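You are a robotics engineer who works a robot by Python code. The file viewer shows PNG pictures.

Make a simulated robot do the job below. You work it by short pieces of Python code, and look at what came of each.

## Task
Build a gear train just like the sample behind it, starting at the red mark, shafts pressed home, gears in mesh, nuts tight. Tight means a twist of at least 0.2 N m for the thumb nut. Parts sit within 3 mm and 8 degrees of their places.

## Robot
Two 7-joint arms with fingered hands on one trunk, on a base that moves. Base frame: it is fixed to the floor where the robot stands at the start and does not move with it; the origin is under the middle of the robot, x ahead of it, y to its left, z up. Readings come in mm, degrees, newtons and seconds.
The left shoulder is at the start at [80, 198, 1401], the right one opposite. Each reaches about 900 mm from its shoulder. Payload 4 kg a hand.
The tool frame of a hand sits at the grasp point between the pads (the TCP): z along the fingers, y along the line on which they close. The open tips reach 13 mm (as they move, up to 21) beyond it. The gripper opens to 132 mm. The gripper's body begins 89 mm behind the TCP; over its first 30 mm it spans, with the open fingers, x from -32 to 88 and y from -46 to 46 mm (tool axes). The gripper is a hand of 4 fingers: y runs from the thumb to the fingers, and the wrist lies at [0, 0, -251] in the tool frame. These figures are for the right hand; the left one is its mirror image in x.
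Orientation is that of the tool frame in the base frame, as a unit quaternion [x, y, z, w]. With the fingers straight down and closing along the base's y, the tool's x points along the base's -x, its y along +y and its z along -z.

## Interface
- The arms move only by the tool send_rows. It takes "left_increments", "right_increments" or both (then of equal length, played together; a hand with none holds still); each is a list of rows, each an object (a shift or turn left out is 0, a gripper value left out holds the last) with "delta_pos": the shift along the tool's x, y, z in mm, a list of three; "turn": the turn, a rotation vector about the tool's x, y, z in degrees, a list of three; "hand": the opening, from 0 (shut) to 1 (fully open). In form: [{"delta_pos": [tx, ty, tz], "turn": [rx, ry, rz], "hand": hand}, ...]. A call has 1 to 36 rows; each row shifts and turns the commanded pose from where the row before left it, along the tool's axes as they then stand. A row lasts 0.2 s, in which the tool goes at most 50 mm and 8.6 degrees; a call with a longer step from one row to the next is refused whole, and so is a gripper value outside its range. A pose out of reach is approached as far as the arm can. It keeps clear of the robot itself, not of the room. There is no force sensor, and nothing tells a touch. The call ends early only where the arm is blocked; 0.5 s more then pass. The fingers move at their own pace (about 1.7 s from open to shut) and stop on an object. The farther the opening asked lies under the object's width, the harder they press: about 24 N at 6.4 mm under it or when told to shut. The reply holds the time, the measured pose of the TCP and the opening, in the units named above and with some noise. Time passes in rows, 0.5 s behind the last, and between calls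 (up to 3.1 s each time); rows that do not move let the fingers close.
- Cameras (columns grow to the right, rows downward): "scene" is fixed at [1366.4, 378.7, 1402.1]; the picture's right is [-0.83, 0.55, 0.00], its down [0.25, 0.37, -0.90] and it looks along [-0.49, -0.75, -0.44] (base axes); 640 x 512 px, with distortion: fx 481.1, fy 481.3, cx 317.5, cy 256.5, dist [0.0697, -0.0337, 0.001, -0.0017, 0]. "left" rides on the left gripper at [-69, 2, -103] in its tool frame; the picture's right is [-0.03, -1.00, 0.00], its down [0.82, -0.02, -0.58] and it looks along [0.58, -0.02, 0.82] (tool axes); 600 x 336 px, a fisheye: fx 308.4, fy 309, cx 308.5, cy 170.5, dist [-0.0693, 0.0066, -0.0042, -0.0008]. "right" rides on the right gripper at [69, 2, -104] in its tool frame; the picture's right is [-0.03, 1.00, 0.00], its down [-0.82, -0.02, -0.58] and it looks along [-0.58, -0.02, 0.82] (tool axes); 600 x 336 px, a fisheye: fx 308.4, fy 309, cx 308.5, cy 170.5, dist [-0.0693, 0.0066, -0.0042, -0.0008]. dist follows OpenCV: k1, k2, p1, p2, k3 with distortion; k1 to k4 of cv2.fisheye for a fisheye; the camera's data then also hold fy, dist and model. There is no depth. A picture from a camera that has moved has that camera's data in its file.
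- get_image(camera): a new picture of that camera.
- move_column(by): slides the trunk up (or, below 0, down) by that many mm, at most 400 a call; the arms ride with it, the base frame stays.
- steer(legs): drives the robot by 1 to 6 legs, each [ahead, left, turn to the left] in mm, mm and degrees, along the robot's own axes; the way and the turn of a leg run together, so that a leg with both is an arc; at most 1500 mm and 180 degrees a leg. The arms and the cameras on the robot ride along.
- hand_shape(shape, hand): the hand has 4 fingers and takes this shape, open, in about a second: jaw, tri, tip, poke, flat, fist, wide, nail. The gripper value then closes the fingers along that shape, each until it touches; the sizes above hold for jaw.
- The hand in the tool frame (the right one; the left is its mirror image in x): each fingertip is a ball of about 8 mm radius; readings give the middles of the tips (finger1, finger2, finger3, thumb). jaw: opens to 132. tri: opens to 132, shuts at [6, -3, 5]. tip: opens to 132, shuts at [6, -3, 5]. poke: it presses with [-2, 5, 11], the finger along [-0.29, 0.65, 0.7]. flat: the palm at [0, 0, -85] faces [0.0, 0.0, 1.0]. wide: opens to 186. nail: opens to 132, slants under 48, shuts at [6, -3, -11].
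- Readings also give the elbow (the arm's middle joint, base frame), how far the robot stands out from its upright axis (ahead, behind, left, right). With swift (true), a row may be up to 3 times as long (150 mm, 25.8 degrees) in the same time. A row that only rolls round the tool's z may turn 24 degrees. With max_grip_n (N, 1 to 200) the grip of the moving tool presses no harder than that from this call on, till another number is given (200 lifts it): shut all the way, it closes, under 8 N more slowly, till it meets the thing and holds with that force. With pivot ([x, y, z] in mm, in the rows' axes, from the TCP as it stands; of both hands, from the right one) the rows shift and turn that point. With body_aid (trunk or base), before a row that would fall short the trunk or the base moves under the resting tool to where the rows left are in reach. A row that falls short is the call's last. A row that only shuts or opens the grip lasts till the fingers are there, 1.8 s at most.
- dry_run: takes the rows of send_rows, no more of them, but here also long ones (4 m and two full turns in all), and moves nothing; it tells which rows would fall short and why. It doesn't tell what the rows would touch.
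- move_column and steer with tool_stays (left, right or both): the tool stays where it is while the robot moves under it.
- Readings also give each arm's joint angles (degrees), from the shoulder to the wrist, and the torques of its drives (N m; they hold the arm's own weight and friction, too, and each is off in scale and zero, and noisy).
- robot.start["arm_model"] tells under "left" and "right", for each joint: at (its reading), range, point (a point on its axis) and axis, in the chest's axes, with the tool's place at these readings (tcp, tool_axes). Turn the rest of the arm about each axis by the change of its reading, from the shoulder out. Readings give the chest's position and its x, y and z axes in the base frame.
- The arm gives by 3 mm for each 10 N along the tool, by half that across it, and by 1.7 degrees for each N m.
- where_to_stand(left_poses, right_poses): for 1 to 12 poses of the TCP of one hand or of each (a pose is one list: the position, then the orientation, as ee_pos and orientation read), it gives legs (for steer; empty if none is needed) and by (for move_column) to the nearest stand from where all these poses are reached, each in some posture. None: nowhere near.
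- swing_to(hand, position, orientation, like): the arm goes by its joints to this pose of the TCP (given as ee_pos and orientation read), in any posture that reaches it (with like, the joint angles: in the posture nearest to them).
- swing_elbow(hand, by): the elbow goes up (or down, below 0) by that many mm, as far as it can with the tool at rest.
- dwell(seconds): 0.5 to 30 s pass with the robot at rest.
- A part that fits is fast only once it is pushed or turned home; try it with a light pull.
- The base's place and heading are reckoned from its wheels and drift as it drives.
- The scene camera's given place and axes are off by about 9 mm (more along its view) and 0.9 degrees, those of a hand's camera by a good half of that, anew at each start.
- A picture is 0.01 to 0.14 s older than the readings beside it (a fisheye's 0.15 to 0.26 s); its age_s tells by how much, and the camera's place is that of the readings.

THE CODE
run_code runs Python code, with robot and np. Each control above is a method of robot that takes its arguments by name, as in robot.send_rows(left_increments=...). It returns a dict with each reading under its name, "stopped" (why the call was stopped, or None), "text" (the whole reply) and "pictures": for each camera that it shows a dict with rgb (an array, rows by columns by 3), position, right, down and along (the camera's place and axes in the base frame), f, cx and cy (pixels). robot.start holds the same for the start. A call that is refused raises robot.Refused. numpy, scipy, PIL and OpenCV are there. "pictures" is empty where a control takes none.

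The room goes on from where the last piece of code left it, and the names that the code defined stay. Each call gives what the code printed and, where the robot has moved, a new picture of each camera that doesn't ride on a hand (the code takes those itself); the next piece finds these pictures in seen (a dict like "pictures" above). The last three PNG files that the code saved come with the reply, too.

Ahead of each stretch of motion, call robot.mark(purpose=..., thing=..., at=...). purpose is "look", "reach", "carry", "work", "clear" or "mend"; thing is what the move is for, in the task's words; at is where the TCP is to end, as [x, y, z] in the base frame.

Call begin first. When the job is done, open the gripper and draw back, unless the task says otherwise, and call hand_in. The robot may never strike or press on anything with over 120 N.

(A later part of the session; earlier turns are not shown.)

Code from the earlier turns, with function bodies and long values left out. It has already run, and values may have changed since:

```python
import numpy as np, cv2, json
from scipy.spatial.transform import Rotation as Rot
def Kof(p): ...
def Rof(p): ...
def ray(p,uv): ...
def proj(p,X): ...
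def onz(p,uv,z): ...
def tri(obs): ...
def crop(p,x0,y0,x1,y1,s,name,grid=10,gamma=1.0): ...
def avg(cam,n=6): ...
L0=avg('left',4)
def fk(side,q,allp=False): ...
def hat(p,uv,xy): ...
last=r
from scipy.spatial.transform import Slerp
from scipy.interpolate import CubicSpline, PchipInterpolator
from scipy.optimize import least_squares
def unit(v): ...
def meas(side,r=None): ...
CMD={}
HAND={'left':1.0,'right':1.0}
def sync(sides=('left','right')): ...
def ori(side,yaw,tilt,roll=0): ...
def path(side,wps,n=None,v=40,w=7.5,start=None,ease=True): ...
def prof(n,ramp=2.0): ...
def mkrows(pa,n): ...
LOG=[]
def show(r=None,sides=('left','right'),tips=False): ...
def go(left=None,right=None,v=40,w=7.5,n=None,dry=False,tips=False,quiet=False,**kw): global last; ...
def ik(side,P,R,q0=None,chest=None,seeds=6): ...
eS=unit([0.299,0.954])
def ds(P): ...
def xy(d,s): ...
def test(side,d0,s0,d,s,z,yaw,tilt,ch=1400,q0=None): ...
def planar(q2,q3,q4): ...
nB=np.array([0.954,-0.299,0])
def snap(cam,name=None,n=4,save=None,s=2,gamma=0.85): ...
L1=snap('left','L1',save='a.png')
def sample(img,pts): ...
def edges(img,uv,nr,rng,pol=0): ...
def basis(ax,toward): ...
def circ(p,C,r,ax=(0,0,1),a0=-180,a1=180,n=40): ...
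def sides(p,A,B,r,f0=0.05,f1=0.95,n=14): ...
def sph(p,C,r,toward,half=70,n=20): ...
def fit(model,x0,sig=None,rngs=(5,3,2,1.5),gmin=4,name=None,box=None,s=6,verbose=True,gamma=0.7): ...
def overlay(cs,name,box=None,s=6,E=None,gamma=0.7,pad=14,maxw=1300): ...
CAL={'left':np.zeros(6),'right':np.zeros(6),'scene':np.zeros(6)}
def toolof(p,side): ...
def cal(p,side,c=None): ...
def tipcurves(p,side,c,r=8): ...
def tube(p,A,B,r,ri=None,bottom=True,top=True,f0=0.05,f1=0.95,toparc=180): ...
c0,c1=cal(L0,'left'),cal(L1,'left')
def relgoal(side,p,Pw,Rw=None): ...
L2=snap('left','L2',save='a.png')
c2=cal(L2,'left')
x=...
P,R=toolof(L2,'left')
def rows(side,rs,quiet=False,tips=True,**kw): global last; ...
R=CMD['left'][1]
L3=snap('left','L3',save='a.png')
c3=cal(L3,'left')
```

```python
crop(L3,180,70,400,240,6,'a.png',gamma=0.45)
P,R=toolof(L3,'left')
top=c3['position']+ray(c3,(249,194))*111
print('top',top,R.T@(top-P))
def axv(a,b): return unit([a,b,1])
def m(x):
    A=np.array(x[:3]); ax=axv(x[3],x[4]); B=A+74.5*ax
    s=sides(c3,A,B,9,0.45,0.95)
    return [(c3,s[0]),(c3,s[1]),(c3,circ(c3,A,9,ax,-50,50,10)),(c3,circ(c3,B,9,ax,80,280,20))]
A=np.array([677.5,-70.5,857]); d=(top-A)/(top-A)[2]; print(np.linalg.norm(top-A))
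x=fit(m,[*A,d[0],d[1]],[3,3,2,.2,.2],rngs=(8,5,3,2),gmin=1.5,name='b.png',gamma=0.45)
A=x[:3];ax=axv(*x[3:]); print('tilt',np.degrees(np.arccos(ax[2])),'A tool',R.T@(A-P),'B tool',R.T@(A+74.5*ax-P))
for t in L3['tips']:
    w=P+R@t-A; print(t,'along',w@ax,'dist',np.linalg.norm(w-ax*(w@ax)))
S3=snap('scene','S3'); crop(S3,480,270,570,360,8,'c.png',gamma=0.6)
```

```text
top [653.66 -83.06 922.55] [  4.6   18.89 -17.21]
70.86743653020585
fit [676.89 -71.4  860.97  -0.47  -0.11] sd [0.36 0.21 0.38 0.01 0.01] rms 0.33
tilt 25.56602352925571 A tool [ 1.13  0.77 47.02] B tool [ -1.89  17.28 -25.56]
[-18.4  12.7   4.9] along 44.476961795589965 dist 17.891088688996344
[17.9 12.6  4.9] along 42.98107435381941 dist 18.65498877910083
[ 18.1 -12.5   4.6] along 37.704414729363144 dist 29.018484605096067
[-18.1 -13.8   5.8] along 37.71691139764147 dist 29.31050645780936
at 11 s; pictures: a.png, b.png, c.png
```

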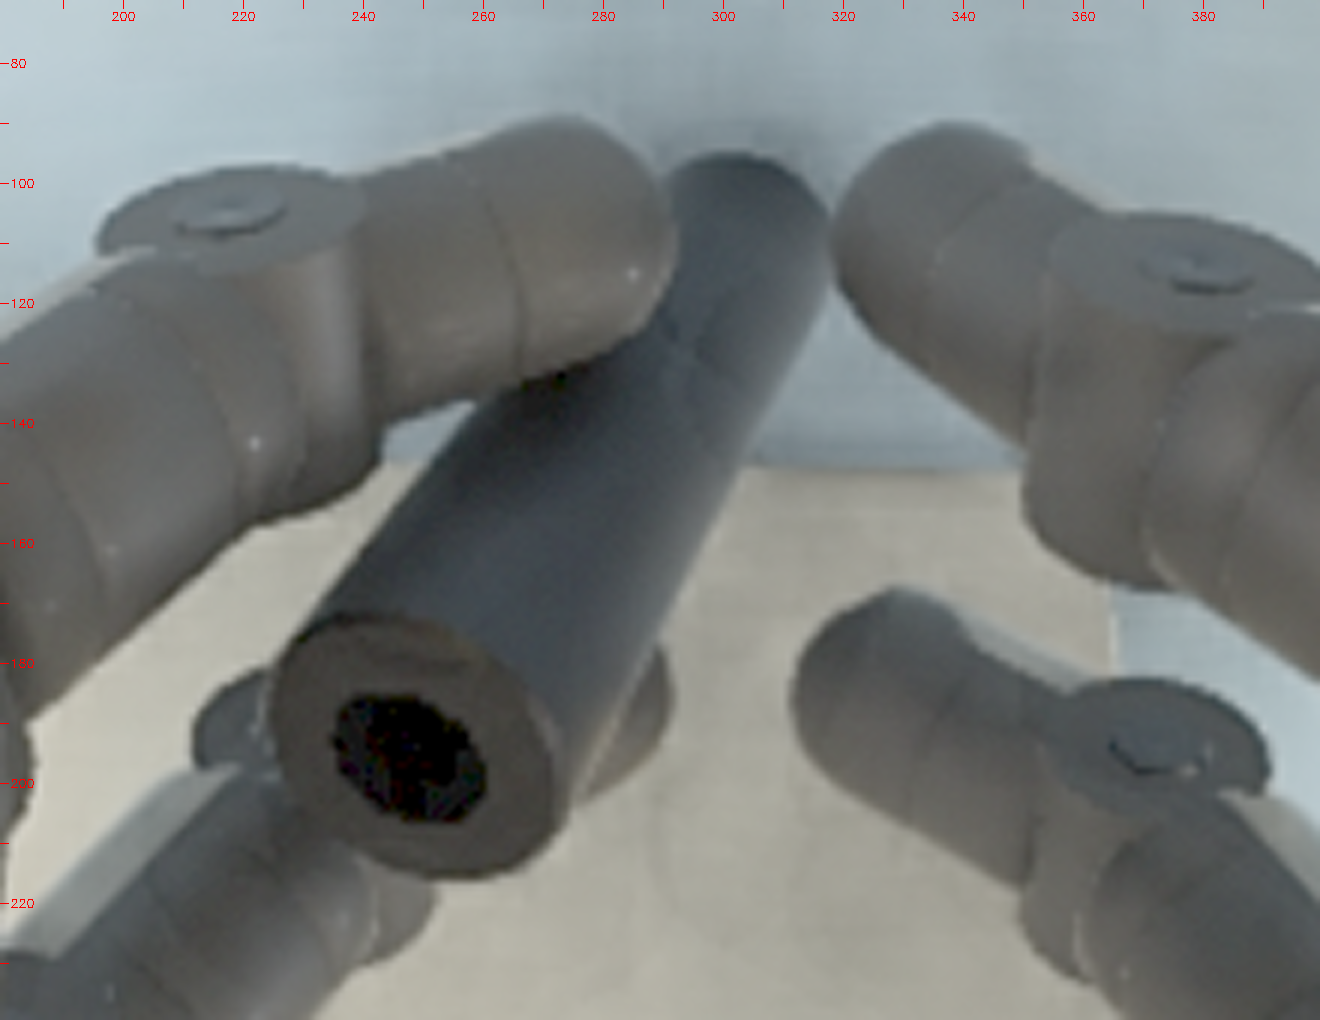

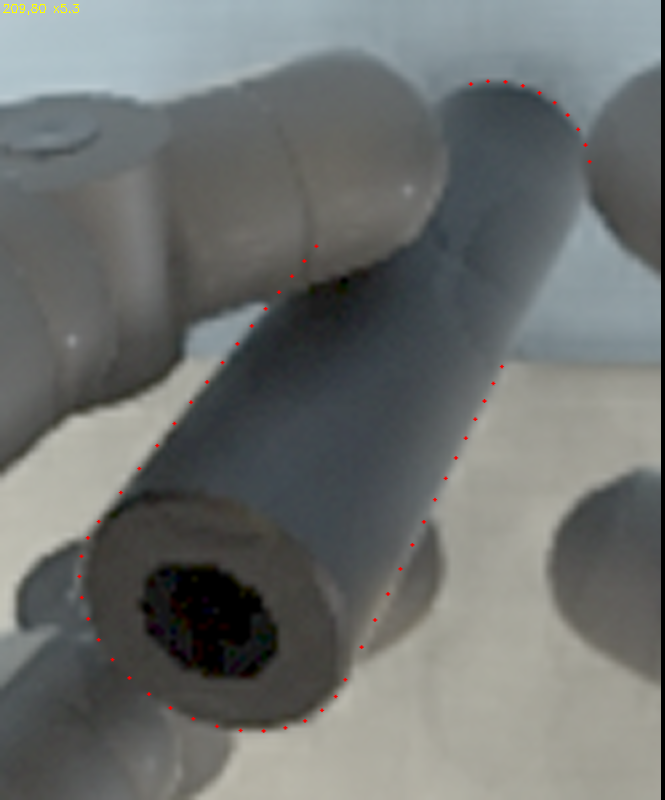

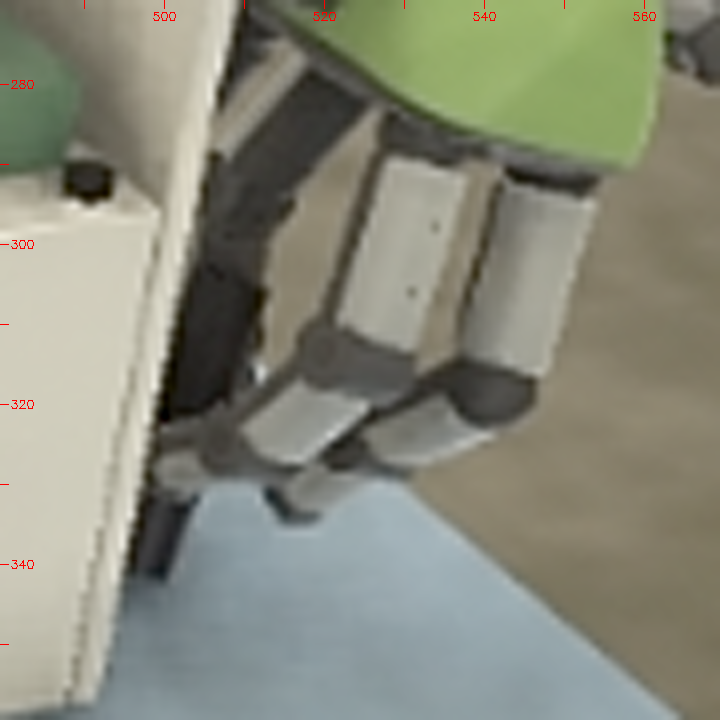

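```python
R=CMD['left'][1]; ty=R[:,1]
P0=CMD['left'][0].copy()
g1=P0+nB*8.5-ty*5; g2=P0+nB*16.5-ty*5
robot.mark(purpose="mend",thing="black post, stand it upright again",at=g2.tolist())
go(left=[(g1,None,None),(g2,None,None)],v=2.0,tips=True)
```

```text
t 13.3 stopped None
left [675.3 -62.1 904.2] err [0.2  2.42 0.69] [ 0.12 -0.18  0.02] w 11.1 q [-24.6, 48.0, -10.2, 52.2, 153.5, 83.0, 73.6] tq [0.11, 17.71, 12.96, 6.2, -0.13, -0.31, 0.02]
  tips tri [[-18.4, 12.7, 4.9], [17.9, 12.6, 4.9], [17.8, -13.9, 4.6], [-17.8, -13.1, 4.7]]
at 13 s; pictures: scene
```

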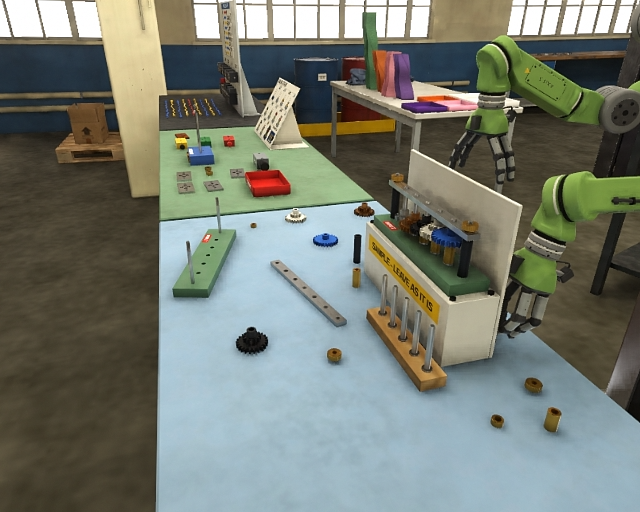

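```python
L4=snap('left','L4'); L4['tips']=np.array(last['left_fingertips']); crop(L4,180,50,420,240,5,'a.png',gamma=0.5)
print(toolof(L4,'left')[0]-CMD['left'][0])
c4=cal(L4,'left')
```

```text
[ 1.74 -0.82  0.36]
at 13 s; pictures: a.png
```

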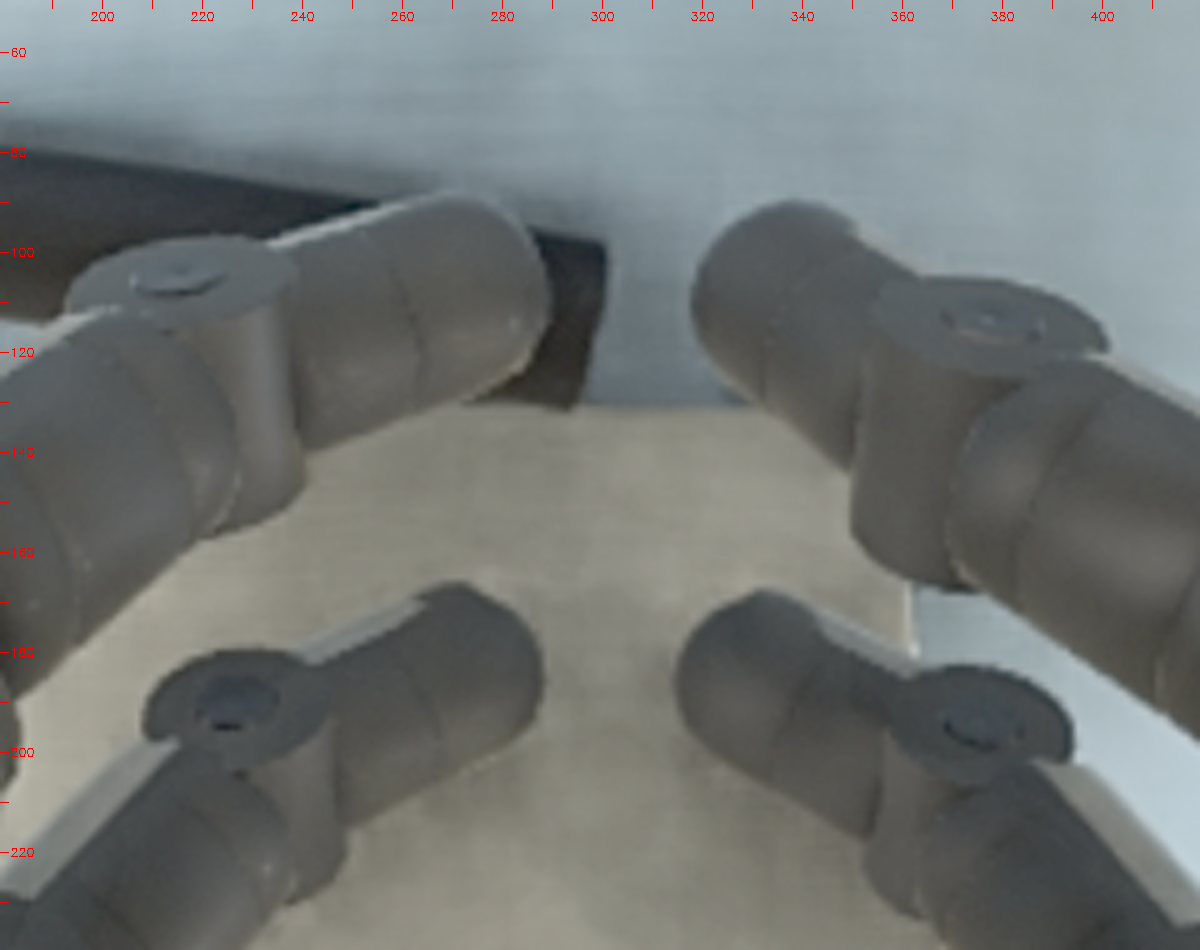

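```python
crop(L4,0,0,600,336,2,'a.png',grid=20,gamma=0.7)
print(onz(c4,(298,114),865),onz(c4,(180,96),865),onz(c4,(330,130.5),856),onz(c4,(360,130.5),856))
```

```text
[689.9  -72.51 865.  ] [ 658.22 -125.83  865.  ] [716.29 -61.66 856.  ] [720.78 -44.58 856.  ]
at 13 s; pictures: a.png
```

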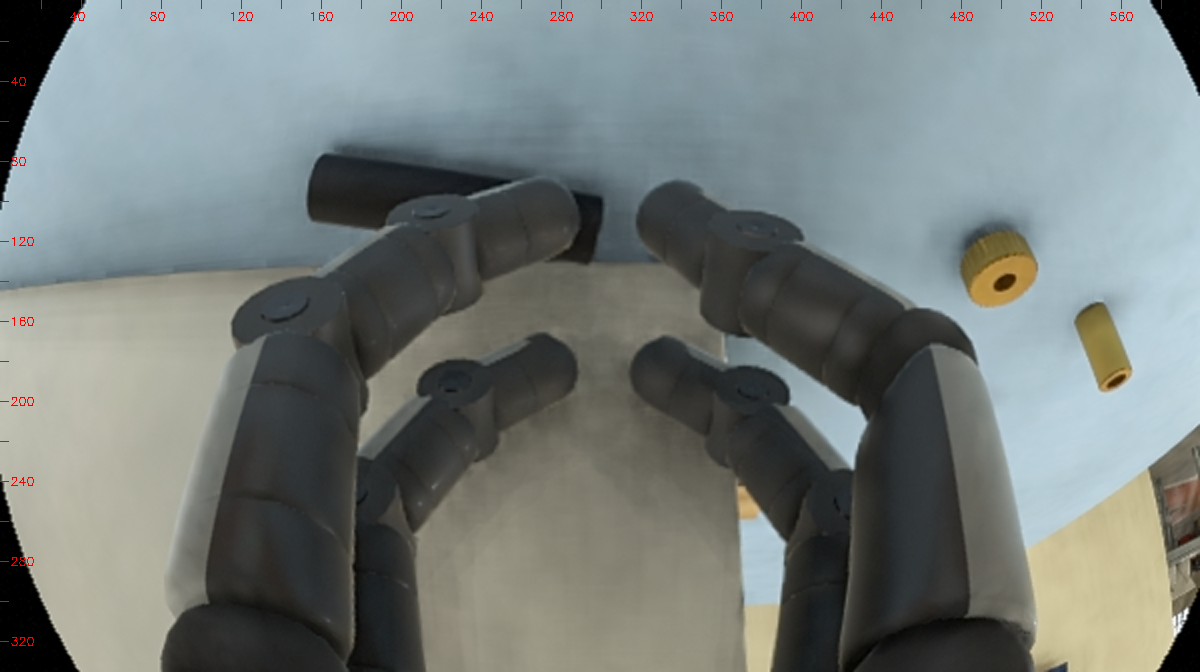

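```python
def mlie(p,x,f0=0.03,f1=0.97,ends=True):
    C=np.array([x[0],x[1],x[2]]); d=np.array([np.cos(x[3]),np.sin(x[3]),0]); A=C-37.4*d; B=C+37.4*d
    return [(p,c) for c in sides(p,A,B,9,f0,f1,n=24)]
def up(side,az):
    """upright hand, camera toward azimuth az"""
    return ori(side,az,0)
C=np.array([671,-104.7]); d=unit([0.507,0.862]); end2=C-37.4*d
Bp=np.array([716.3,-61.7])
mid=end2+29*d; dist=(Bp-mid)@nB[:2]; print(mid,dist)
hov=np.r_[mid-nB[:2]*(97-dist),912]-np.array([2.2,-0.8,0.8])
RT=up('left',68)
Rm=Slerp([0,1],Rot.from_matrix([CMD['left'][1],RT]))(0.3).as_matrix()
w1=CMD['left'][0]-nB*40+[0,0,14]-np.r_[eS,0]*12
print(hov,w1)
r=go(left=[(w1,Rm,0.3),(hov,RT,1.0)],dry=True)
if 'every row' in r['text']:
    robot.mark(purpose="mend",thing="black post lying by the board",at=hov.tolist())
    go(left=[(w1,Rm,0.3),(hov,RT,1.0)],tips=True)
```

```text
[ 666.74 -111.94] 32.257007753991
[602.78 -91.78 911.2 ] [633.35 -64.01 917.51]
rows 15 every row is in reach
left fingertips at the last pose, as now bent (base frame): [[597.0, -68.0, 907.0], [583.0, -102.0, 907.0], [609.0, -112.0, 907.0], [621.0, -78.0, 907.0]]
t 16.8 stopped None
left [603.7 -89.7 911.9] err [0.92 2.08 0.7 ] [-0.06  0.09 -0.17] w 118.5 q [-28.8, 58.2, -9.0, 35.5, 148.5, 102.0, -25.2] tq [0.34, 18.45, 13.23, 5.67, -0.05, -0.09, -0.02]
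  tips tri [[-17.1, 70.7, 5.6], [18.5, 69.8, 6.4], [18.0, -70.3, 6.3], [-17.8, -70.9, 5.6]]
at 17 s; pictures: scene
```

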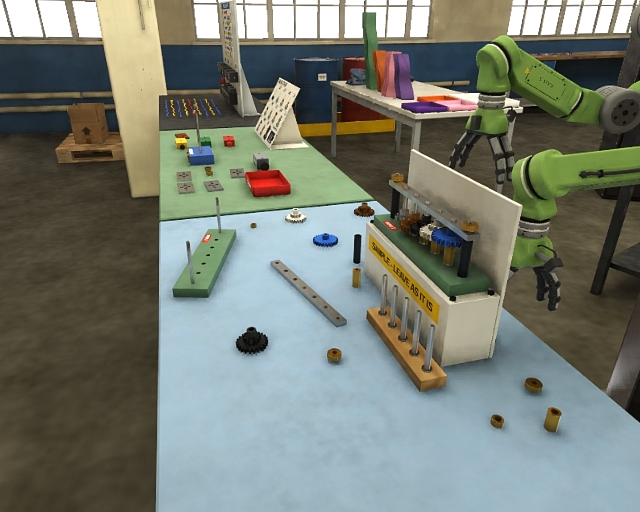

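```python
L5=snap('left','L5',save='a.png'); L5['tips']=np.array(last['left_fingertips'])
print(toolof(L5,'left')[0]-CMD['left'][0])
c5=cal(L5,'left')
print(proj(c5,[[690,-72.5,865],[652,-137,865],[720.8,-44.6,856]]))
```

```text
[-0.96  0.37  0.  ]
[[451.79  30.31]
 [411.98 150.81]
 [477.51 -25.9 ]]
at 17 s; pictures: a.png
```

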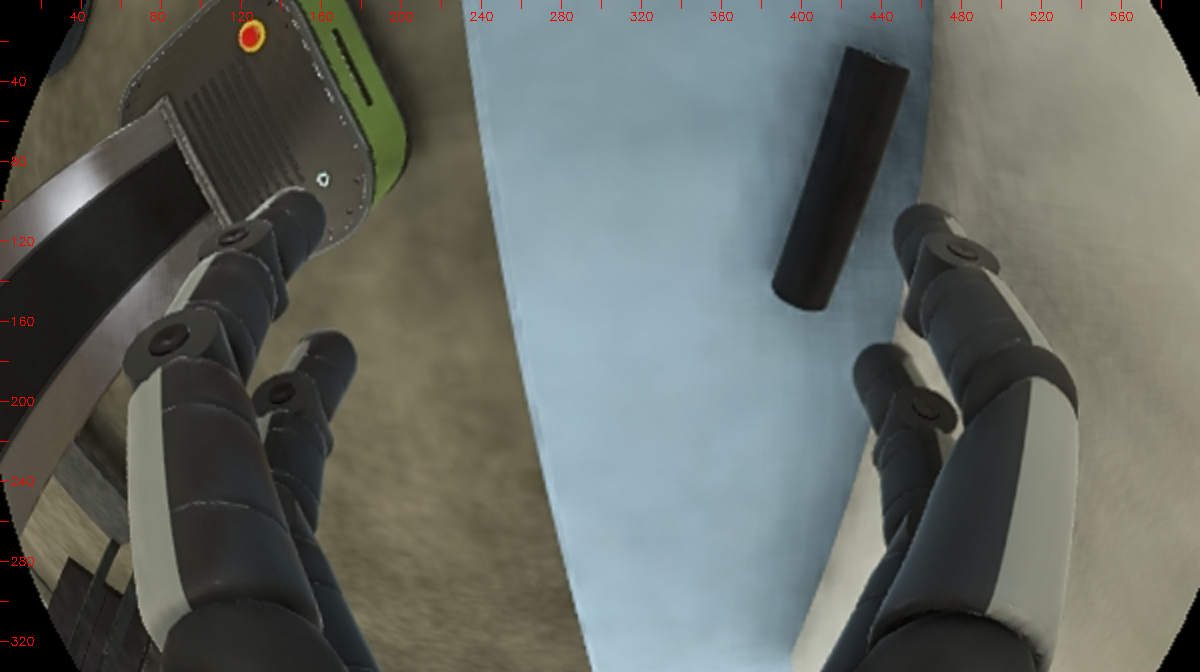

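```python
def blob(p,uv,r=4,dark=True,ch=None):
    im=p['rgb'].astype(float); g=im.mean(2) if ch is None else im@np.array(ch,float)
    if dark: g=-g
    c=np.array(uv,float)
    for i in range(4):
        x0,y0=int(round(c[0]))-r,int(round(c[1]))-r; w=g[y0:y0+2*r+1,x0:x0+2*r+1]; Y,X=np.mgrid[y0:y0+2*r+1,x0:x0+2*r+1]
        m=np.hypot(X-c[0],Y-c[1])<=r+.3; w=np.maximum(0,w-(w[m].max()+np.percentile(w[m],25))/2)*m
        c=np.array([(w*X).sum(),(w*Y).sum()])/w.sum()
    return c
Ls=[L0,L1,L2,L3,L4,L5]
pts={'ptop':{0:blob(L0,(412,36),7),1:blob(L1,(292,145.7),9),2:np.array([298.3,236.3])},
 'nut':{1:blob(L1,(447.4,108.8),6),2:blob(L2,(493,155.8),6),3:blob(L3,(497.8,155.5),6),4:blob(L4,(501.5,140.3),7)},
 'red':{0:blob(L0,(268.5,150.5),8,False,[1,0,-1]),5:blob(L5,(124.7,17.8),10,False,[1,0,-1])},
 'sock':{0:blob(L0,(342.5,151.7),5,False),5:blob(L5,(160.5,88.5),5,False)}}
print(pts)
def trace(p,poly,n=12,rng=4,pol=0):
    poly=np.array(poly,float); s=np.r_[0,np.cumsum(np.linalg.norm(np.diff(poly,axis=0),axis=1))]
    f=CubicSpline(s,poly) if len(poly)>2 else (lambda t: poly[0]+np.outer(t/s[-1],poly[1]-poly[0]))
    uv=f(np.linspace(0,s[-1],n)); t=np.gradient(uv,axis=0); t/=np.linalg.norm(t,axis=1)[:,None]; nr=np.c_[-t[:,1],t[:,0]]
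    d,g=edges(p['rgb'].astype(np.float32),uv,nr,rng,pol); return uv+nr*d[:,None]
lines={'board':{0:trace(L0,[(425,3),(500,53),(585,133)]),1:np.r_[trace(L1,[(45,120),(140,109)],6),trace(L1,[(245,104),(272,103.5)],3),trace(L1,[(312,104),(334,104.5)],3)],
   4:np.r_[trace(L4,[(10,143),(160,132)],8),trace(L4,[(302,130.5),(325,130.5)],3)],5:np.r_[trace(L5,[(465,5),(464,50),(459,95)],6),trace(L5,[(432,220),(398,325)],6)]},
 'edge':{0:trace(L0,[(35,35.5),(200,59),(320,91),(455,139)],16),5:trace(L5,[(231,8),(256,165),(293,325)],16)},
 'vert':{1:trace(L1,[(341,112),(348,200),(353,325)],12,3),2:trace(L2,[(361,155),(368,230),(372,325)],12,3)}}
tipo={}
for k in [0,1,2,4]:
    p=Ls[k]; tipo[k]=[]
    for j in range(4):
        xx=fit(lambda x:[tipcurves(dict(p,tips=p['tips']+np.r_[x[0]*0.82,x[1],-x[0]*0.58]),'left',CAL['left'],8.15)[j]],[0,0],[3,3],rngs=(3,2,1.5),verbose=False)
        P,R=toolof(p,'left'); tipo[k].append(proj(cal(p,'left'),P+R@(p['tips'][j]+np.r_[xx[0]*0.82,xx[1],-xx[0]*0.58])))
def linres(c,uv,A,d):
    n=unit(np.cross(A-c['position'],d)); return (ray(c,uv)@n)*308
names=list(pts)
def ba(x,show=False):
    cs=[]
    for k,p in enumerate(Ls):
        c=cal(p,'left',x[:6]); e=x[6+6*k:12+6*k]; Rr=Rot.from_rotvec(np.radians(e[3:])).as_matrix()
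        c['position']=c['position']+e[:3]
        for a in ['right','down','along']: c[a]=Rr@c[a]
        cs.append(c)
    y=x[42:]; o=[]
    for i,n in enumerate(names):
        for k,uv in pts[n].items(): o.append((n,k,(proj(cs[k],y[3*i:3*i+3])-uv)/0.4))
    y=y[12:]; zt=y[0]; d=np.array([np.cos(y[1]),np.sin(y[1]),0]); n_=np.array([d[1],-d[0],0]); d2=np.array([np.cos(y[5]),np.sin(y[5]),0])
    Bc=np.array([y[2],y[3],zt])
    for k,uv in lines['board'].items(): o.append(('board',k,linres(cs[k],uv,Bc,d)/1.0))
    for k,uv in lines['edge'].items(): o.append(('edge',k,linres(cs[k],uv,Bc-n_*y[4],d2)/1.0))
    for k,uv in lines['vert'].items(): o.append(('vert',k,linres(cs[k],uv,Bc,[0,0,1])/1.5))
    for k in tipo:
        P,R=toolof(Ls[k],'left'); t=Ls[k]['tips'].copy(); t[:,0]=np.sign(t[:,0])*18
        o.append(('tip',k,(proj(cal(Ls[k],'left',x[:6]),P+t@R.T)-np.array(tipo[k])).ravel()/1.3))
    if show:
        for a,k,r in o: print(a,k,np.round(r,1))
    return np.concatenate([r for _,_,r in o]+[x[:3]/5,x[3:6]/0.7,x[6:42]/np.tile([.5,.5,.5,.08,.08,.08],6)])
x0=np.r_[CAL['left'],np.zeros(36),np.concatenate([tri([(cal(Ls[k],'left'),uv) for k,uv in pts[n].items()])[0] for n in names]),856,1.267,720,-45,120,1.267]
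o=least_squares(ba,x0,loss='soft_l1'); ba(o.x,True); sd=np.sqrt(np.diag(np.linalg.inv(o.jac.T@o.jac)))
print(o.x[:6],sd[:6]); print(o.x[6:42].reshape(6,6)); print(o.x[42:],sd[42:])
```

```text
{'ptop': {0: array([411.76,  35.96]), 1: array([291.98, 145.89]), 2: array([298.3, 236.3])}, 'nut': {1: array([447.22, 109.49]), 2: array([493.49, 155.73]), 3: array([497.77, 155.9 ]), 4: array([501.92, 140.69])}, 'red': {0: array([268.34, 150.33]), 5: array([125.27,  17.55])}, 'sock': {0: array([342.7 , 152.73]), 5: array([160.98,  89.29])}}
ptop 0 [ 0.9 -0.2]
ptop 1 [ 0.7 -3.7]
ptop 2 [-0.1  0.5]
nut 1 [-0.8  1.2]
nut 2 [-0.  -0.3]
nut 3 [ 0.1 -0.5]
nut 4 [0.5 0.2]
red 0 [0.  0.4]
red 5 [ 0.3 -0.2]
sock 0 [-0.1 -0.4]
sock 5 [-0.2  0.3]
board 0 [ 0.3  0.3  0.2  0.2  0.2  0.3  0.2  0.   0.3  0.3  0.3 -8.1]
board 1 [-0.1 -0.  -0.2  0.2 -0.2 -0.2 -0.2  0.2  0.4  0.  -0.  -0.5]
board 4 [-0.1 -0.   0.1  0.3 -0.1  0.4  0.1  0.8  0.   0.7 -0.4]
board 5 [-0.2 -0.1 -0.6 -0.2 -0.1 -0.4 -0.1 -0.3 -0.1 -0.2 -0.2  0.2]
edge 0 [-0.1  0.1  0.1  0.1  0.1  0.1  0.1 -0.1  0.  -0.1 -0.4 -0.4 -0.1 -0.3 -0.1 -0.2]
edge 5 [-0.1  0.   0.1  0.  -0.1 -0.2  0.1  0.3  0.2  0.2  0.1  0.1 -0.1  0.2 -0.1 -0.1]
vert 1 [-0.1 -0.1 -0.  -0.1 -0.1 -0.1 -1.7 -1.6 -1.5 -0.2  0.7  0.3]
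vert 2 [-0.  -2.5 -2.1  1.3  1.   0.2 -0.4  0.9  0.4  0.3  0.6  0.3]
tip 0 [ 0.4 -0.4 -0.3 -0.  -0.8 -1.  -0.3 -0.6]
tip 1 [-0.3  1.  -0.6  0.2 -1.  -0.6 -0.9 -0.2]
tip 2 [ 0.4  0.9  0.7  0.9 -1.7 -0.6 -2.3  0.5]
tip 4 [ 1.2  0.2  2.1  0.1 -0.3  0.5 -1.7  0.7]
[ 1.22  4.1   4.17 -0.03  0.14 -0.15] [0.51 0.54 0.56 0.23 0.2  0.18]
[[ 0.1  -1.02  0.02 -0.03 -0.01  0.01]
 [-0.01 -0.56 -1.36 -0.01  0.01 -0.09]
 [ 0.11  0.63  1.54 -0.02 -0.01  0.04]
 [-0.34  0.16 -0.4  -0.    0.04  0.02]
 [-0.58  0.9  -0.21  0.07  0.02  0.  ]
 [ 1.29 -0.17  1.66 -0.05 -0.05  0.01]]
[ 670.14  -67.24  934.15  727.63   44.49  873.76  137.38  129.95  238.05  155.7  -123.86  269.51  864.77    1.27  711.27  -43.7   120.17    1.28] [  0.79   0.63   0.84   3.66   1.94   2.65  38.23  10.29  56.92  92.54  20.03 142.44   1.67   0.     1.39   0.64   1.19   0.  ]
at 17 s; pictures: none, as the robot has not moved
```

```python
def ba2(x,show=False):
    r=ba(x,show); r[-36:]=x[6:42]/np.r_[[4,4,4,.4,.4,.4],np.tile([.5,.5,.5,.08,.08,.08],4),[4,4,4,.4,.4,.4]]; return r
o2=least_squares(ba2,o.x,loss='soft_l1'); sd=np.sqrt(np.diag(np.linalg.inv(o2.jac.T@o2.jac)))
print(o2.x[:6],sd[:6]); print(o2.x[6:42].reshape(6,6)); print(o2.x[42:],sd[42:], o2.cost,o.cost)
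def lie(p,x,L=74.8,r=9,f=(0.03,0.97)):
    C=np.array(x[:3]); d=np.array([np.cos(x[3]),np.sin(x[3]),0]); A=C-L/2*d; B=C+L/2*d
    out=[(p,c) for c in sides(p,A,B,r,*f,n=24)]
    for E,s in ((A,-1),(B,1)):
        far=(p['position']-E)@d*s>0
        out.append((p,circ(p,E,r,d,110,250,10) if far else circ(p,E,r,d,-65,65,10)))
    return out
a,b=onz(c5,(438,28),866),onz(c5,(400,148),866); print(a,b)
x5=fit(lambda x: lie(c5,x,x[4]),[*(a+b)/2,1.04,74],name='a.png')
m=np.ones((336,600)); m[85:150,190:292]=0; c4['mask']=m
x4=fit(lambda x: lie(c4,x,x[4]),[671,-104.7,865,1.04,74],name='b.png')
```

```text
[ 1.26  3.51  4.94 -0.29  0.03 -0.28] [0.7  0.68 0.53 0.3  0.29 0.18]
[[ 8.99 -3.12  1.01 -0.08 -0.08  0.13]
 [ 0.08 -0.51 -0.04 -0.01 -0.02 -0.03]
 [ 0.2   0.3   1.16 -0.   -0.03  0.02]
 [-0.19 -0.13 -0.53 -0.02  0.04 -0.  ]
 [-0.23  0.35 -0.07  0.04  0.01  0.  ]
 [ 8.06 -1.96  0.24  0.02 -0.13  0.07]]
[ 677.92  -70.23  930.24  733.54   46.02  869.65  115.83  133.78  196.52  114.04 -137.49  195.44  857.85    1.28  720.25  -44.99  123.63    1.28] [  2.25   0.79   1.57   3.     1.53   2.32  63.05  17.56  98.78 170.27  37.91 267.41   2.71   0.01   2.83   0.6    2.36   0.01] 31.76946595974686 47.36508689425854
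[681.92 -69.41 866.  ] [ 645.13 -131.86  866.  ]
fit [ 664.87 -102.79  860.63    1.02   74.35] sd [0.25 0.5  1.   0.   0.58] rms 0.17
fit [ 671.88 -105.39  863.91    1.02   74.5 ] sd [0.9  0.76 1.28 0.01 0.92] rms 0.12
at 17 s; pictures: a.png, b.png
```

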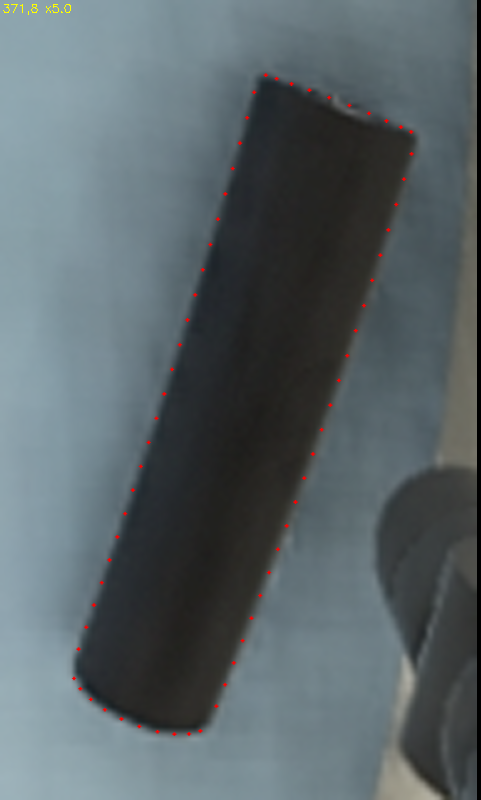

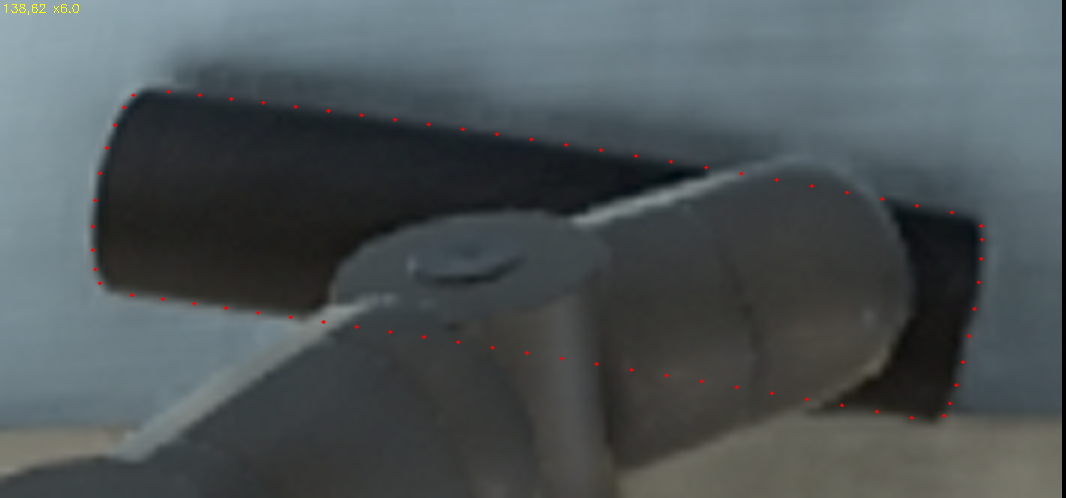

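```python
a=snap('left'); 
last=robot.dwell(seconds=0.6); show(last,['left'],True); print(last['robot x, y, heading'],last['chest position'])
L6=snap('left','L6'); L6['tips']=np.array(last['left_fingertips']); c6=cal(L6,'left')
for p in (L5,a,L6):
    print(p['position'],p['along']*1000,blob(p,(125,17.5),10,False,[1,0,-1]),blob(p,(160.5,88.5),5,False),trace(p,[(246,100),(264,210)],3).ravel())
x6=fit(lambda x: lie(c6,x,x[4]),x5)
print([ (r['t'],r['robot x, y, heading'],r['chest position']) for r in LOG])
```

```text
t 17.5 stopped None
left [603.8 -89.5 911.7] err [1.02 2.28 0.5 ] [-0.06  0.09 -0.17] w 131.9 q [-28.8, 58.1, -9.0, 35.6, 148.5, 101.9, -25.1] tq [0.39, 18.79, 13.77, 5.96, -0.07, -0.04, -0.04]
  tips tri [[-18.0, 74.3, 6.5], [18.3, 74.3, 6.7], [18.4, -74.3, 6.0], [-18.1, -75.4, 5.7]]
[0.5, -1.5, 0.1] [4.1, -1.7, 1399.8]
[ 628.4  -24.6 1013.6] [-205.4 -542.5 -814.6] [125.27  17.55] [160.98  89.29] [244.5  100.24 254.27 155.12 265.25 209.8 ]
[ 628.4  -24.6 1013.6] [-205.4 -542.5 -814.6] [125.26  17.57] [160.97  89.28] [244.5  100.24 254.29 155.12 265.26 209.79]
[ 628.4  -24.5 1013.6] [-204.6 -542.6 -814.7] [125.16  17.23] [160.71  88.77] [244.3  100.28 253.83 155.19 264.89 209.85]
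fit [ 664.74 -102.81  860.59    1.02   74.36] sd [0.25 0.52 1.04 0.   0.6 ] rms 0.18
[(7.2, [0.5, -1.5, 0.1], [3.7, -1.4, 1399.8]), (8.8, [0.5, -1.5, 0.1], [4.0, -1.5, 1399.8]), (10.8, [0.5, -1.5, 0.1], [3.9, -1.5, 1399.8]), (13.3, [0.5, -1.5, 0.1], [4.1, -1.5, 1399.8]), (16.8, [0.5, -1.5, 0.1], [4.1, -1.7, 1399.8])]
at 18 s; pictures: scene
```

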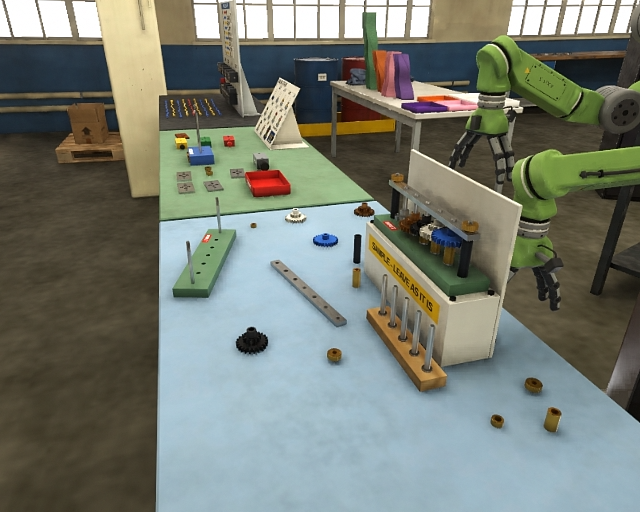

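```python
def boardpost(c,bl,x):
    P,R=toolof(c,'left')
    for r in [9,8.6,8.3]:
        C=c['position']+(x[:3]-c['position'])*r/9; L=74.4*r/9; d=np.array([np.cos(x[3]),np.sin(x[3]),0]); zt=C[2]-r
        B=(onz(c,bl,zt)-P)@R; k=np.polyfit(B[:,0],B[:,1],1)
        print('r',r,'table %.1f'%zt,'ends',(C-L/2*d-P)@R,(C+L/2*d-P)@R,'board y at x=18,-18',np.polyval(k,[18,-18]))
boardpost(c6,lines['board'][5],x6)
P,R=toolof(L6,'left'); print(P,R)
E=(onz(c6,lines['edge'][5],859)-P)@R; print(np.polyval(np.polyfit(E[:,0],E[:,1],1),[18,-18]))
```

```text
r 9 table 851.6 ends [ 23.58 -56.47  50.61] [-49.82 -68.61  50.47] board y at x=18,-18 [-96.7  -93.56]
r 8.6 table 858.7 ends [ 19.62 -53.99  43.87] [-50.52 -65.59  43.73] board y at x=18,-18 [-92.75 -89.61]
r 8.3 table 864.1 ends [ 16.65 -52.13  38.82] [-51.05 -63.32  38.69] board y at x=18,-18 [-89.79 -86.65]
[601.92 -91.33 911.19] [[-0.38 -0.93 -0.  ]
 [-0.93  0.38 -0.  ]
 [ 0.    0.   -1.  ]]
[30.36 33.6 ]
at 18 s; pictures: none, as the robot has not moved
```

```python
R=CMD['left'][1]
g=CMD['left'][0]+R@np.array([-2,-3.5,26])
robot.mark(purpose="mend",thing="black post lying by the board",at=g.tolist())
go(left=[(g,None,None)],v=10)
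last=robot.dwell(seconds=0.5); show(last,['left'],True)
L7=snap('left','L7'); L7['tips']=np.array(last['left_fingertips']); c7=cal(L7,'left')
crop(L7,380,0,560,260,4,'a.png',gamma=0.6)
print(toolof(L7,'left')[0]-CMD['left'][0],toolof(L6,'left')[0]-L6['cmd'][0])
```

```text
t 18.9 stopped None
left [604.7 -91.  894.2] err [-2.07  0.24  9.  ] [-0.06  0.09 -0.17] w 131.9 q [-28.7, 68.8, -13.7, 17.8, 155.0, 86.4, -18.7] tq [0.09, 19.07, 13.49, 5.71, -0.16, 0.04, -0.02]
t 19.4 stopped None
left [604.8 -91.1 894.1] err [-1.97  0.14  8.9 ] [-0.06  0.09 -0.17] w 131.9 q [-28.7, 68.7, -13.7, 17.9, 155.0, 86.4, -18.7] tq [0.27, 19.44, 13.56, 5.44, -0.05, 0.01, -0.05]
  tips tri [[-18.0, 74.3, 6.5], [18.3, 74.3, 6.7], [18.4, -74.3, 6.0], [-18.1, -75.4, 5.7]]
[-2.41 -0.83  9.29] [-0.86  0.45 -0.01]
at 19 s; pictures: scene, a.png
```

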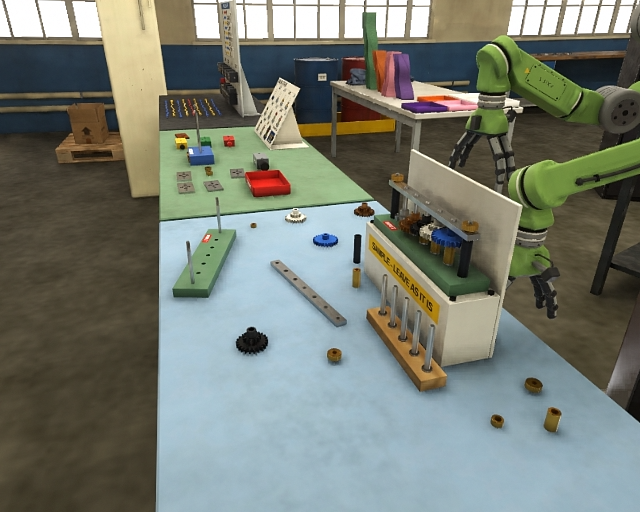

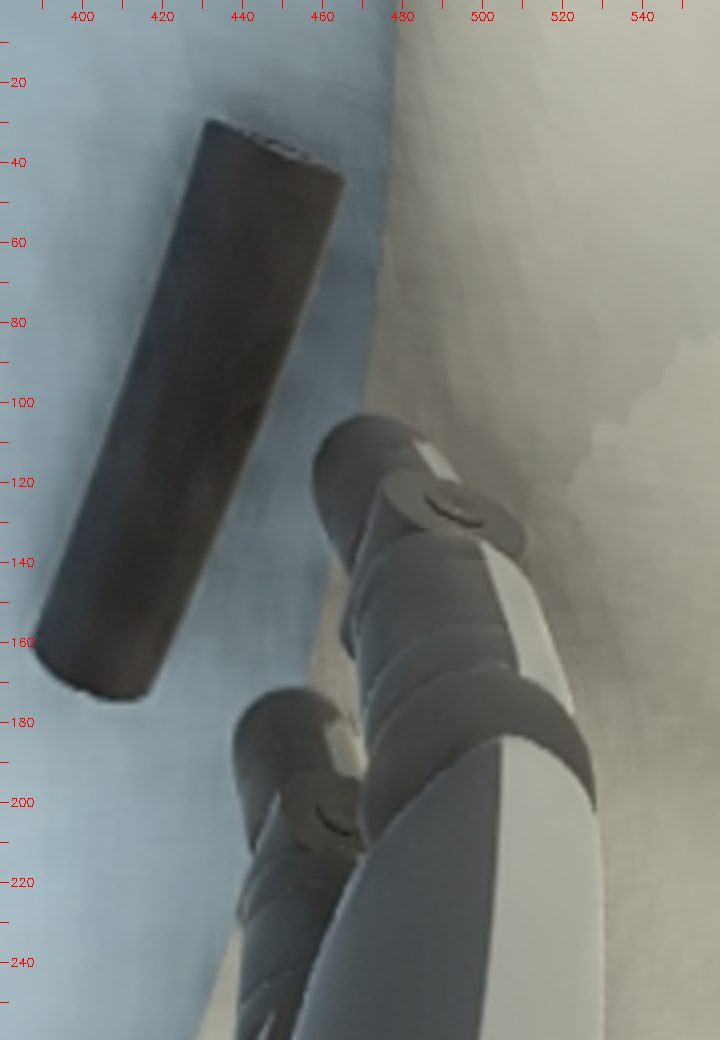

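```python
print(LOG[-1]['text'][:300])
last=robot.move_column(by=-60,tool_stays='left'); print(last['stopped'],last['chest position']); show(last)
last=robot.dwell(seconds=0.5); show(last,['left'])
L8=snap('left','L8'); L8['tips']=np.array(last['left_fingertips']); c8=cal(L8,'left')
print(toolof(L8,'left')[0],toolof(L7,'left')[0],toolof(L6,'left')[0])
for c in (c7,c8):
    a,b=onz(c,(449,37),867),onz(c,(402,167),867)
    x8=fit(lambda x: lie(c,x,74.4),[*(c['position']+((a+b)/2-c['position'])*9/8.6),1.02],name='a.png',rngs=(8,5,3,2))
bl8=np.r_[trace(L8,[(478,5),(476,50),(470,97)],8,6),trace(L8,[(437,240),(408,325)],6,6)]
boardpost(c8,bl8,x8)
```

```text
t: 18.9
left_ee_pos: [604.7, -91.0, 894.2]
left_orientation: [-0.558, 0.83, 0.0, -0.001]
left_width: 131.9
left_shape: tri
left_fingertips: [[-18.0, 74.3, 6.5], [18.3, 74.3, 6.7], [18.4, -74.3, 6.0], [-18.1, -75.4, 5.7]]
left_joint angles: [-28.7, 68.8, -13.7, 17.8, 155.0, 86.4, -18.7]
left_joint to
None [3.0, -1.8, 1356.9]
t 20.8 stopped None
left [603.  -89.6 895.5] err [-3.77  1.64 10.3 ] [-0.06  0.09 -0.17] w 131.9 q [-28.7, 88.8, -24.8, 0.4, 159.0, 75.7, -14.8] tq [0.14, 19.51, 13.31, 5.12, -0.19, 0.04, -0.09]
right [ 386.5 -385.3 1024.5] err [ -0.1   0.4 -45.3] [0. 0. 0.] w 132.0 q [31.6, -33.8, 94.0, 57.9, 105.7, 164.0, -15.8] tq [-1.01, 11.23, 16.97, 6.68, -0.01, -0.31, 0.27]
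t 21.3 stopped None
left [603.1 -89.7 895.3] err [-3.67  1.54 10.1 ] [-0.06  0.09 -0.17] w 131.9 q [-28.7, 88.7, -24.8, 0.5, 158.9, 75.8, -14.8] tq [0.67, 19.83, 13.27, 4.58, -0.06, -0.1, -0.03]
[602.01 -91.93 895.78] [604.36 -92.07 894.49] [601.92 -91.33 911.19]
fit [ 664.85 -103.67  861.68    1.02] sd [0.11 0.23 0.36 0.  ] rms 0.23
fit [ 663.78 -104.04  862.27    1.02] sd [0.11 0.23 0.35 0.  ] rms 0.20
r 9 table 853.3 ends [ 24.55 -55.84  33.49] [-48.87 -67.9   33.13] board y at x=18,-18 [-97.13 -93.03]
r 8.6 table 859.6 ends [ 20.54 -53.38  27.51] [-49.61 -64.91  27.17] board y at x=18,-18 [-93.27 -89.16]
r 8.3 table 864.4 ends [ 17.54 -51.54  23.03] [-50.17 -62.66  22.7 ] board y at x=18,-18 [-90.37 -86.26]
at 21 s; pictures: scene, a.png
```

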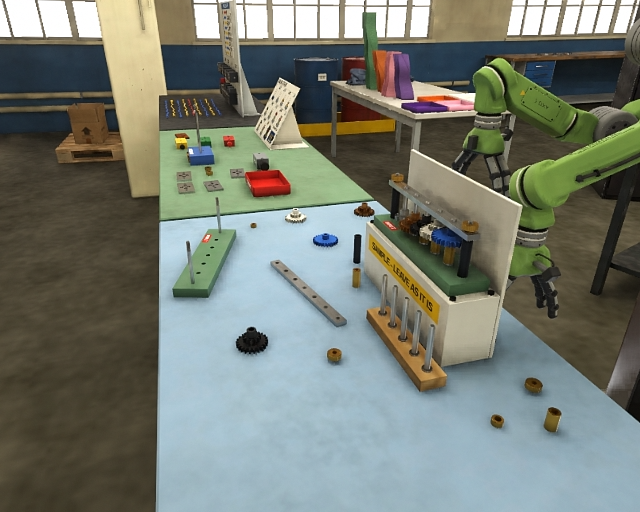

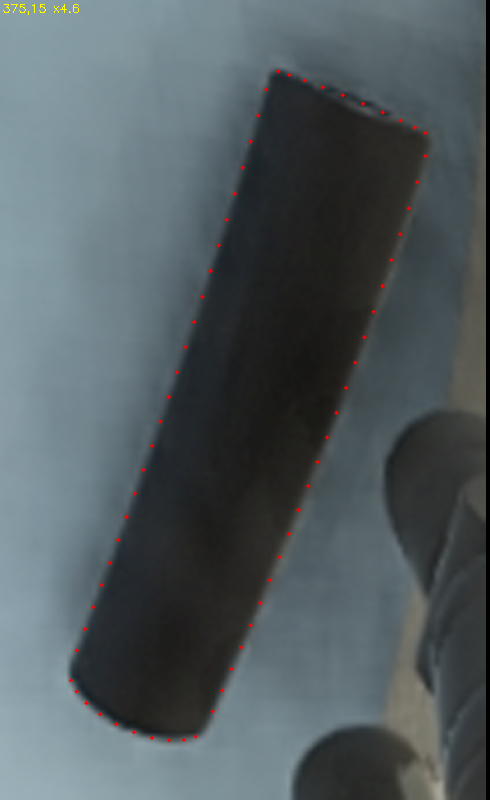

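```python
print(LOG[-1]['text'][-700:]); print(last['text'])
def synccam(side):
    p=robot.get_image(camera=side)['pictures'][side]; P,R=toolof(p,side); Pm,Rm=meas(side)
    CMD[side]=(Pm,CMD[side][1] if Rot.from_matrix(Rm.T@CMD[side][1]).magnitude()<0.006 else Rm)
synccam('left'); synccam('right')
R=CMD['left'][1]; g=CMD['left'][0]+R@np.array([-2,-4,22])
go(left=[(g,None,None)],v=10,dry=True)
go(left=[(g,None,None),(g+[-30,10,80],None,None),([400,200,1050],None,None)],dry=True)
```

```text
rees)
right_ee_pos: [385.7, -385.3, 1071.3]
right_orientation: [0.001, 1.0, 0.001, -0.002]
right_width: 132.0
right_shape: tip
right_fingertips: [[18.2, 74.1, 4.2], [-18.1, 74.0, 5.5], [-18.7, -73.7, 5.5], [17.6, -74.8, 5.1]]
right_joint angles: [31.7, -34.6, 95.8, 56.8, 106.4, 163.3, -15.3]
right_joint torques: [-0.66, 11.22, 17.16, 6.53, -0.04, -0.19, 0.24]
right_elbow: [140.8, -233.8, 1212.2]
left joints allow a turn about the tool's z of: [150.0, -190.0]
trunk travel left (down, up): [-810.0, 30.0]
robot x, y, heading: [0.5, -1.5, 0.1]
stands out: [693.0, 275.0, 288.0, 468.0]
chest position: [4.2, -2.8, 1399.2]
chest axes: [[1.0, 0.0, -0.0024], [0.0, 1.0, 0.0013], [0.0024, -0.0013, 1.0]]
t: 21.3
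left_ee_pos: [603.1, -89.7, 895.3]
left_orientation: [-0.558, 0.83, 0.0, -0.001]
left_width: 131.9
left_shape: tri
left_fingertips: [[-18.0, 74.3, 6.5], [18.3, 74.3, 6.7], [18.4, -74.3, 6.0], [-18.1, -75.4, 5.7]]
left_joint angles: [-28.7, 88.7, -24.8, 0.5, 158.9, 75.8, -14.8]
left_joint torques: [0.67, 19.83, 13.27, 4.58, -0.06, -0.1, -0.03]
left_elbow: [374.1, 37.2, 1315.5]
right_ee_pos: [386.3, -385.5, 1024.5]
right_orientation: [0.001, 1.0, 0.001, -0.002]
right_width: 132.0
right_shape: tip
right_fingertips: [[18.2, 74.1, 4.2], [-18.1, 74.0, 5.5], [-18.7, -73.7, 5.5], [17.6, -74.8, 5.1]]
right_joint angles: [31.6, -34.0, 94.0, 58.1, 105.8, 164.0, -15.9]
right_joint torques: [-0.61, 10.26, 17.43, 7.03, -0.01, -0.22, 0.25]
right_elbow: [140.2, -232.7, 1166.7]
trunk travel left (down, up): [-765.0, 75.0]
robot x, y, heading: [0.5, -1.5, 0.1]
stands out: [692.0, 275.0, 288.0, 468.0]
chest position: [3.1, -1.9, 1357.0]
chest axes: [[1.0, 0.0, -0.0025], [0.0, 1.0, 0.0014], [0.0025, -0.0014, 1.0]]
rows 4 every row is in reach
left fingertips at the last pose, as now bent (base frame): [[547.0, -45.0, 867.0], [533.0, -78.0, 867.0], [670.0, -134.0, 868.0], [685.0, -101.0, 868.0]]
rows 15 left hand would fall short: row 3, 4, 5, 6, 7, 8, 9, 10, 11, 12, 13, 14, 15 (row 3: joint 3, 4 at its end (1 is at the shoulder); short by 20.0 mm and 0.0 degrees; the last pose is in reach with the trunk moved by 50.0 mm; with body_aid the robot looks for a place from which the rows are in reach)
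left fingertips at the last pose, as now bent (base frame): [[338.0, 245.0, 1043.0], [325.0, 211.0, 1043.0], [462.0, 156.0, 1043.0], [477.0, 189.0, 1043.0]]
at 21 s; pictures: scene
```

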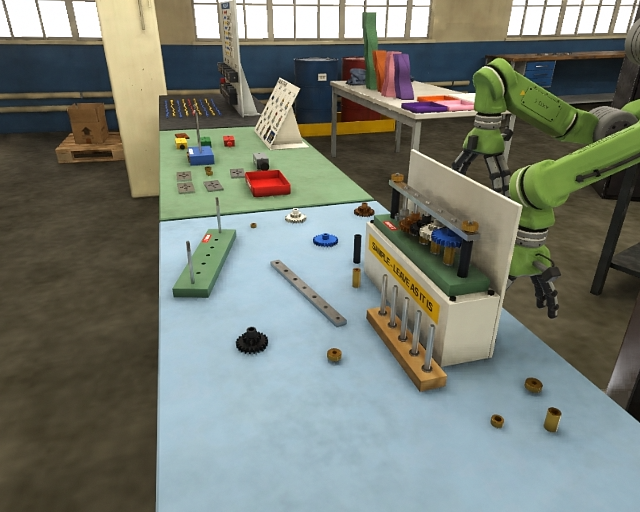

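```python
R=CMD['left'][1]
def st(side='left'):
    p=robot.get_image(camera=side)['pictures'][side]; P,_=toolof(p,side)
    print('t',last['t'],'cam-tool',P,'rd-cmd',meas(side)[0]-CMD[side][0],'tq',last[side+'_joint torques'][:4],'w',last[side+'_width'],'tipz',[t[2] for t in last[side+'_fingertips']],'ch',last['chest position'][2])
d=R@np.array([-2,-3,15.])
rows('left',[(d*0.3,),(d*0.4,),(d*0.3,),()],quiet=True); st()
L9=snap('left','L9'); c9=cal(L9,'left'); crop(L9,380,0,560,260,4,'a.png',gamma=0.6)
x9=fit(lambda x: lie(c9,x,74.4),x8+[0,0,1,0],rngs=(5,3,2))
bl9=np.r_[trace(L9,[(493,5),(490,50),(484,97)],8,8)]
boardpost(c9,bl9,x9)
```

```text
t 22.7 cam-tool [606.89 -91.99 881.19] rd-cmd [ 1.57 -0.93  0.5 ] tq [0.26, 19.89, 13.03, 4.92] w 131.9 tipz [6.5, 6.7, 6.0, 5.7] ch 1356.9
fit [ 664.47 -103.7   862.34    1.02] sd [0.1  0.25 0.33 0.  ] rms 0.29
r 9 table 853.3 ends [ 25.82 -51.78  18.79] [-47.6  -63.83  18.52] board y at x=18,-18 [-93.79 -90.82]
r 8.6 table 859.1 ends [ 21.76 -49.5   13.47] [-48.4  -61.02  13.21] board y at x=18,-18 [-89.95 -86.99]
r 8.3 table 863.3 ends [ 18.71 -47.8    9.48] [-49.   -58.91   9.23] board y at x=18,-18 [-87.08 -84.11]
at 23 s; pictures: scene, a.png
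```

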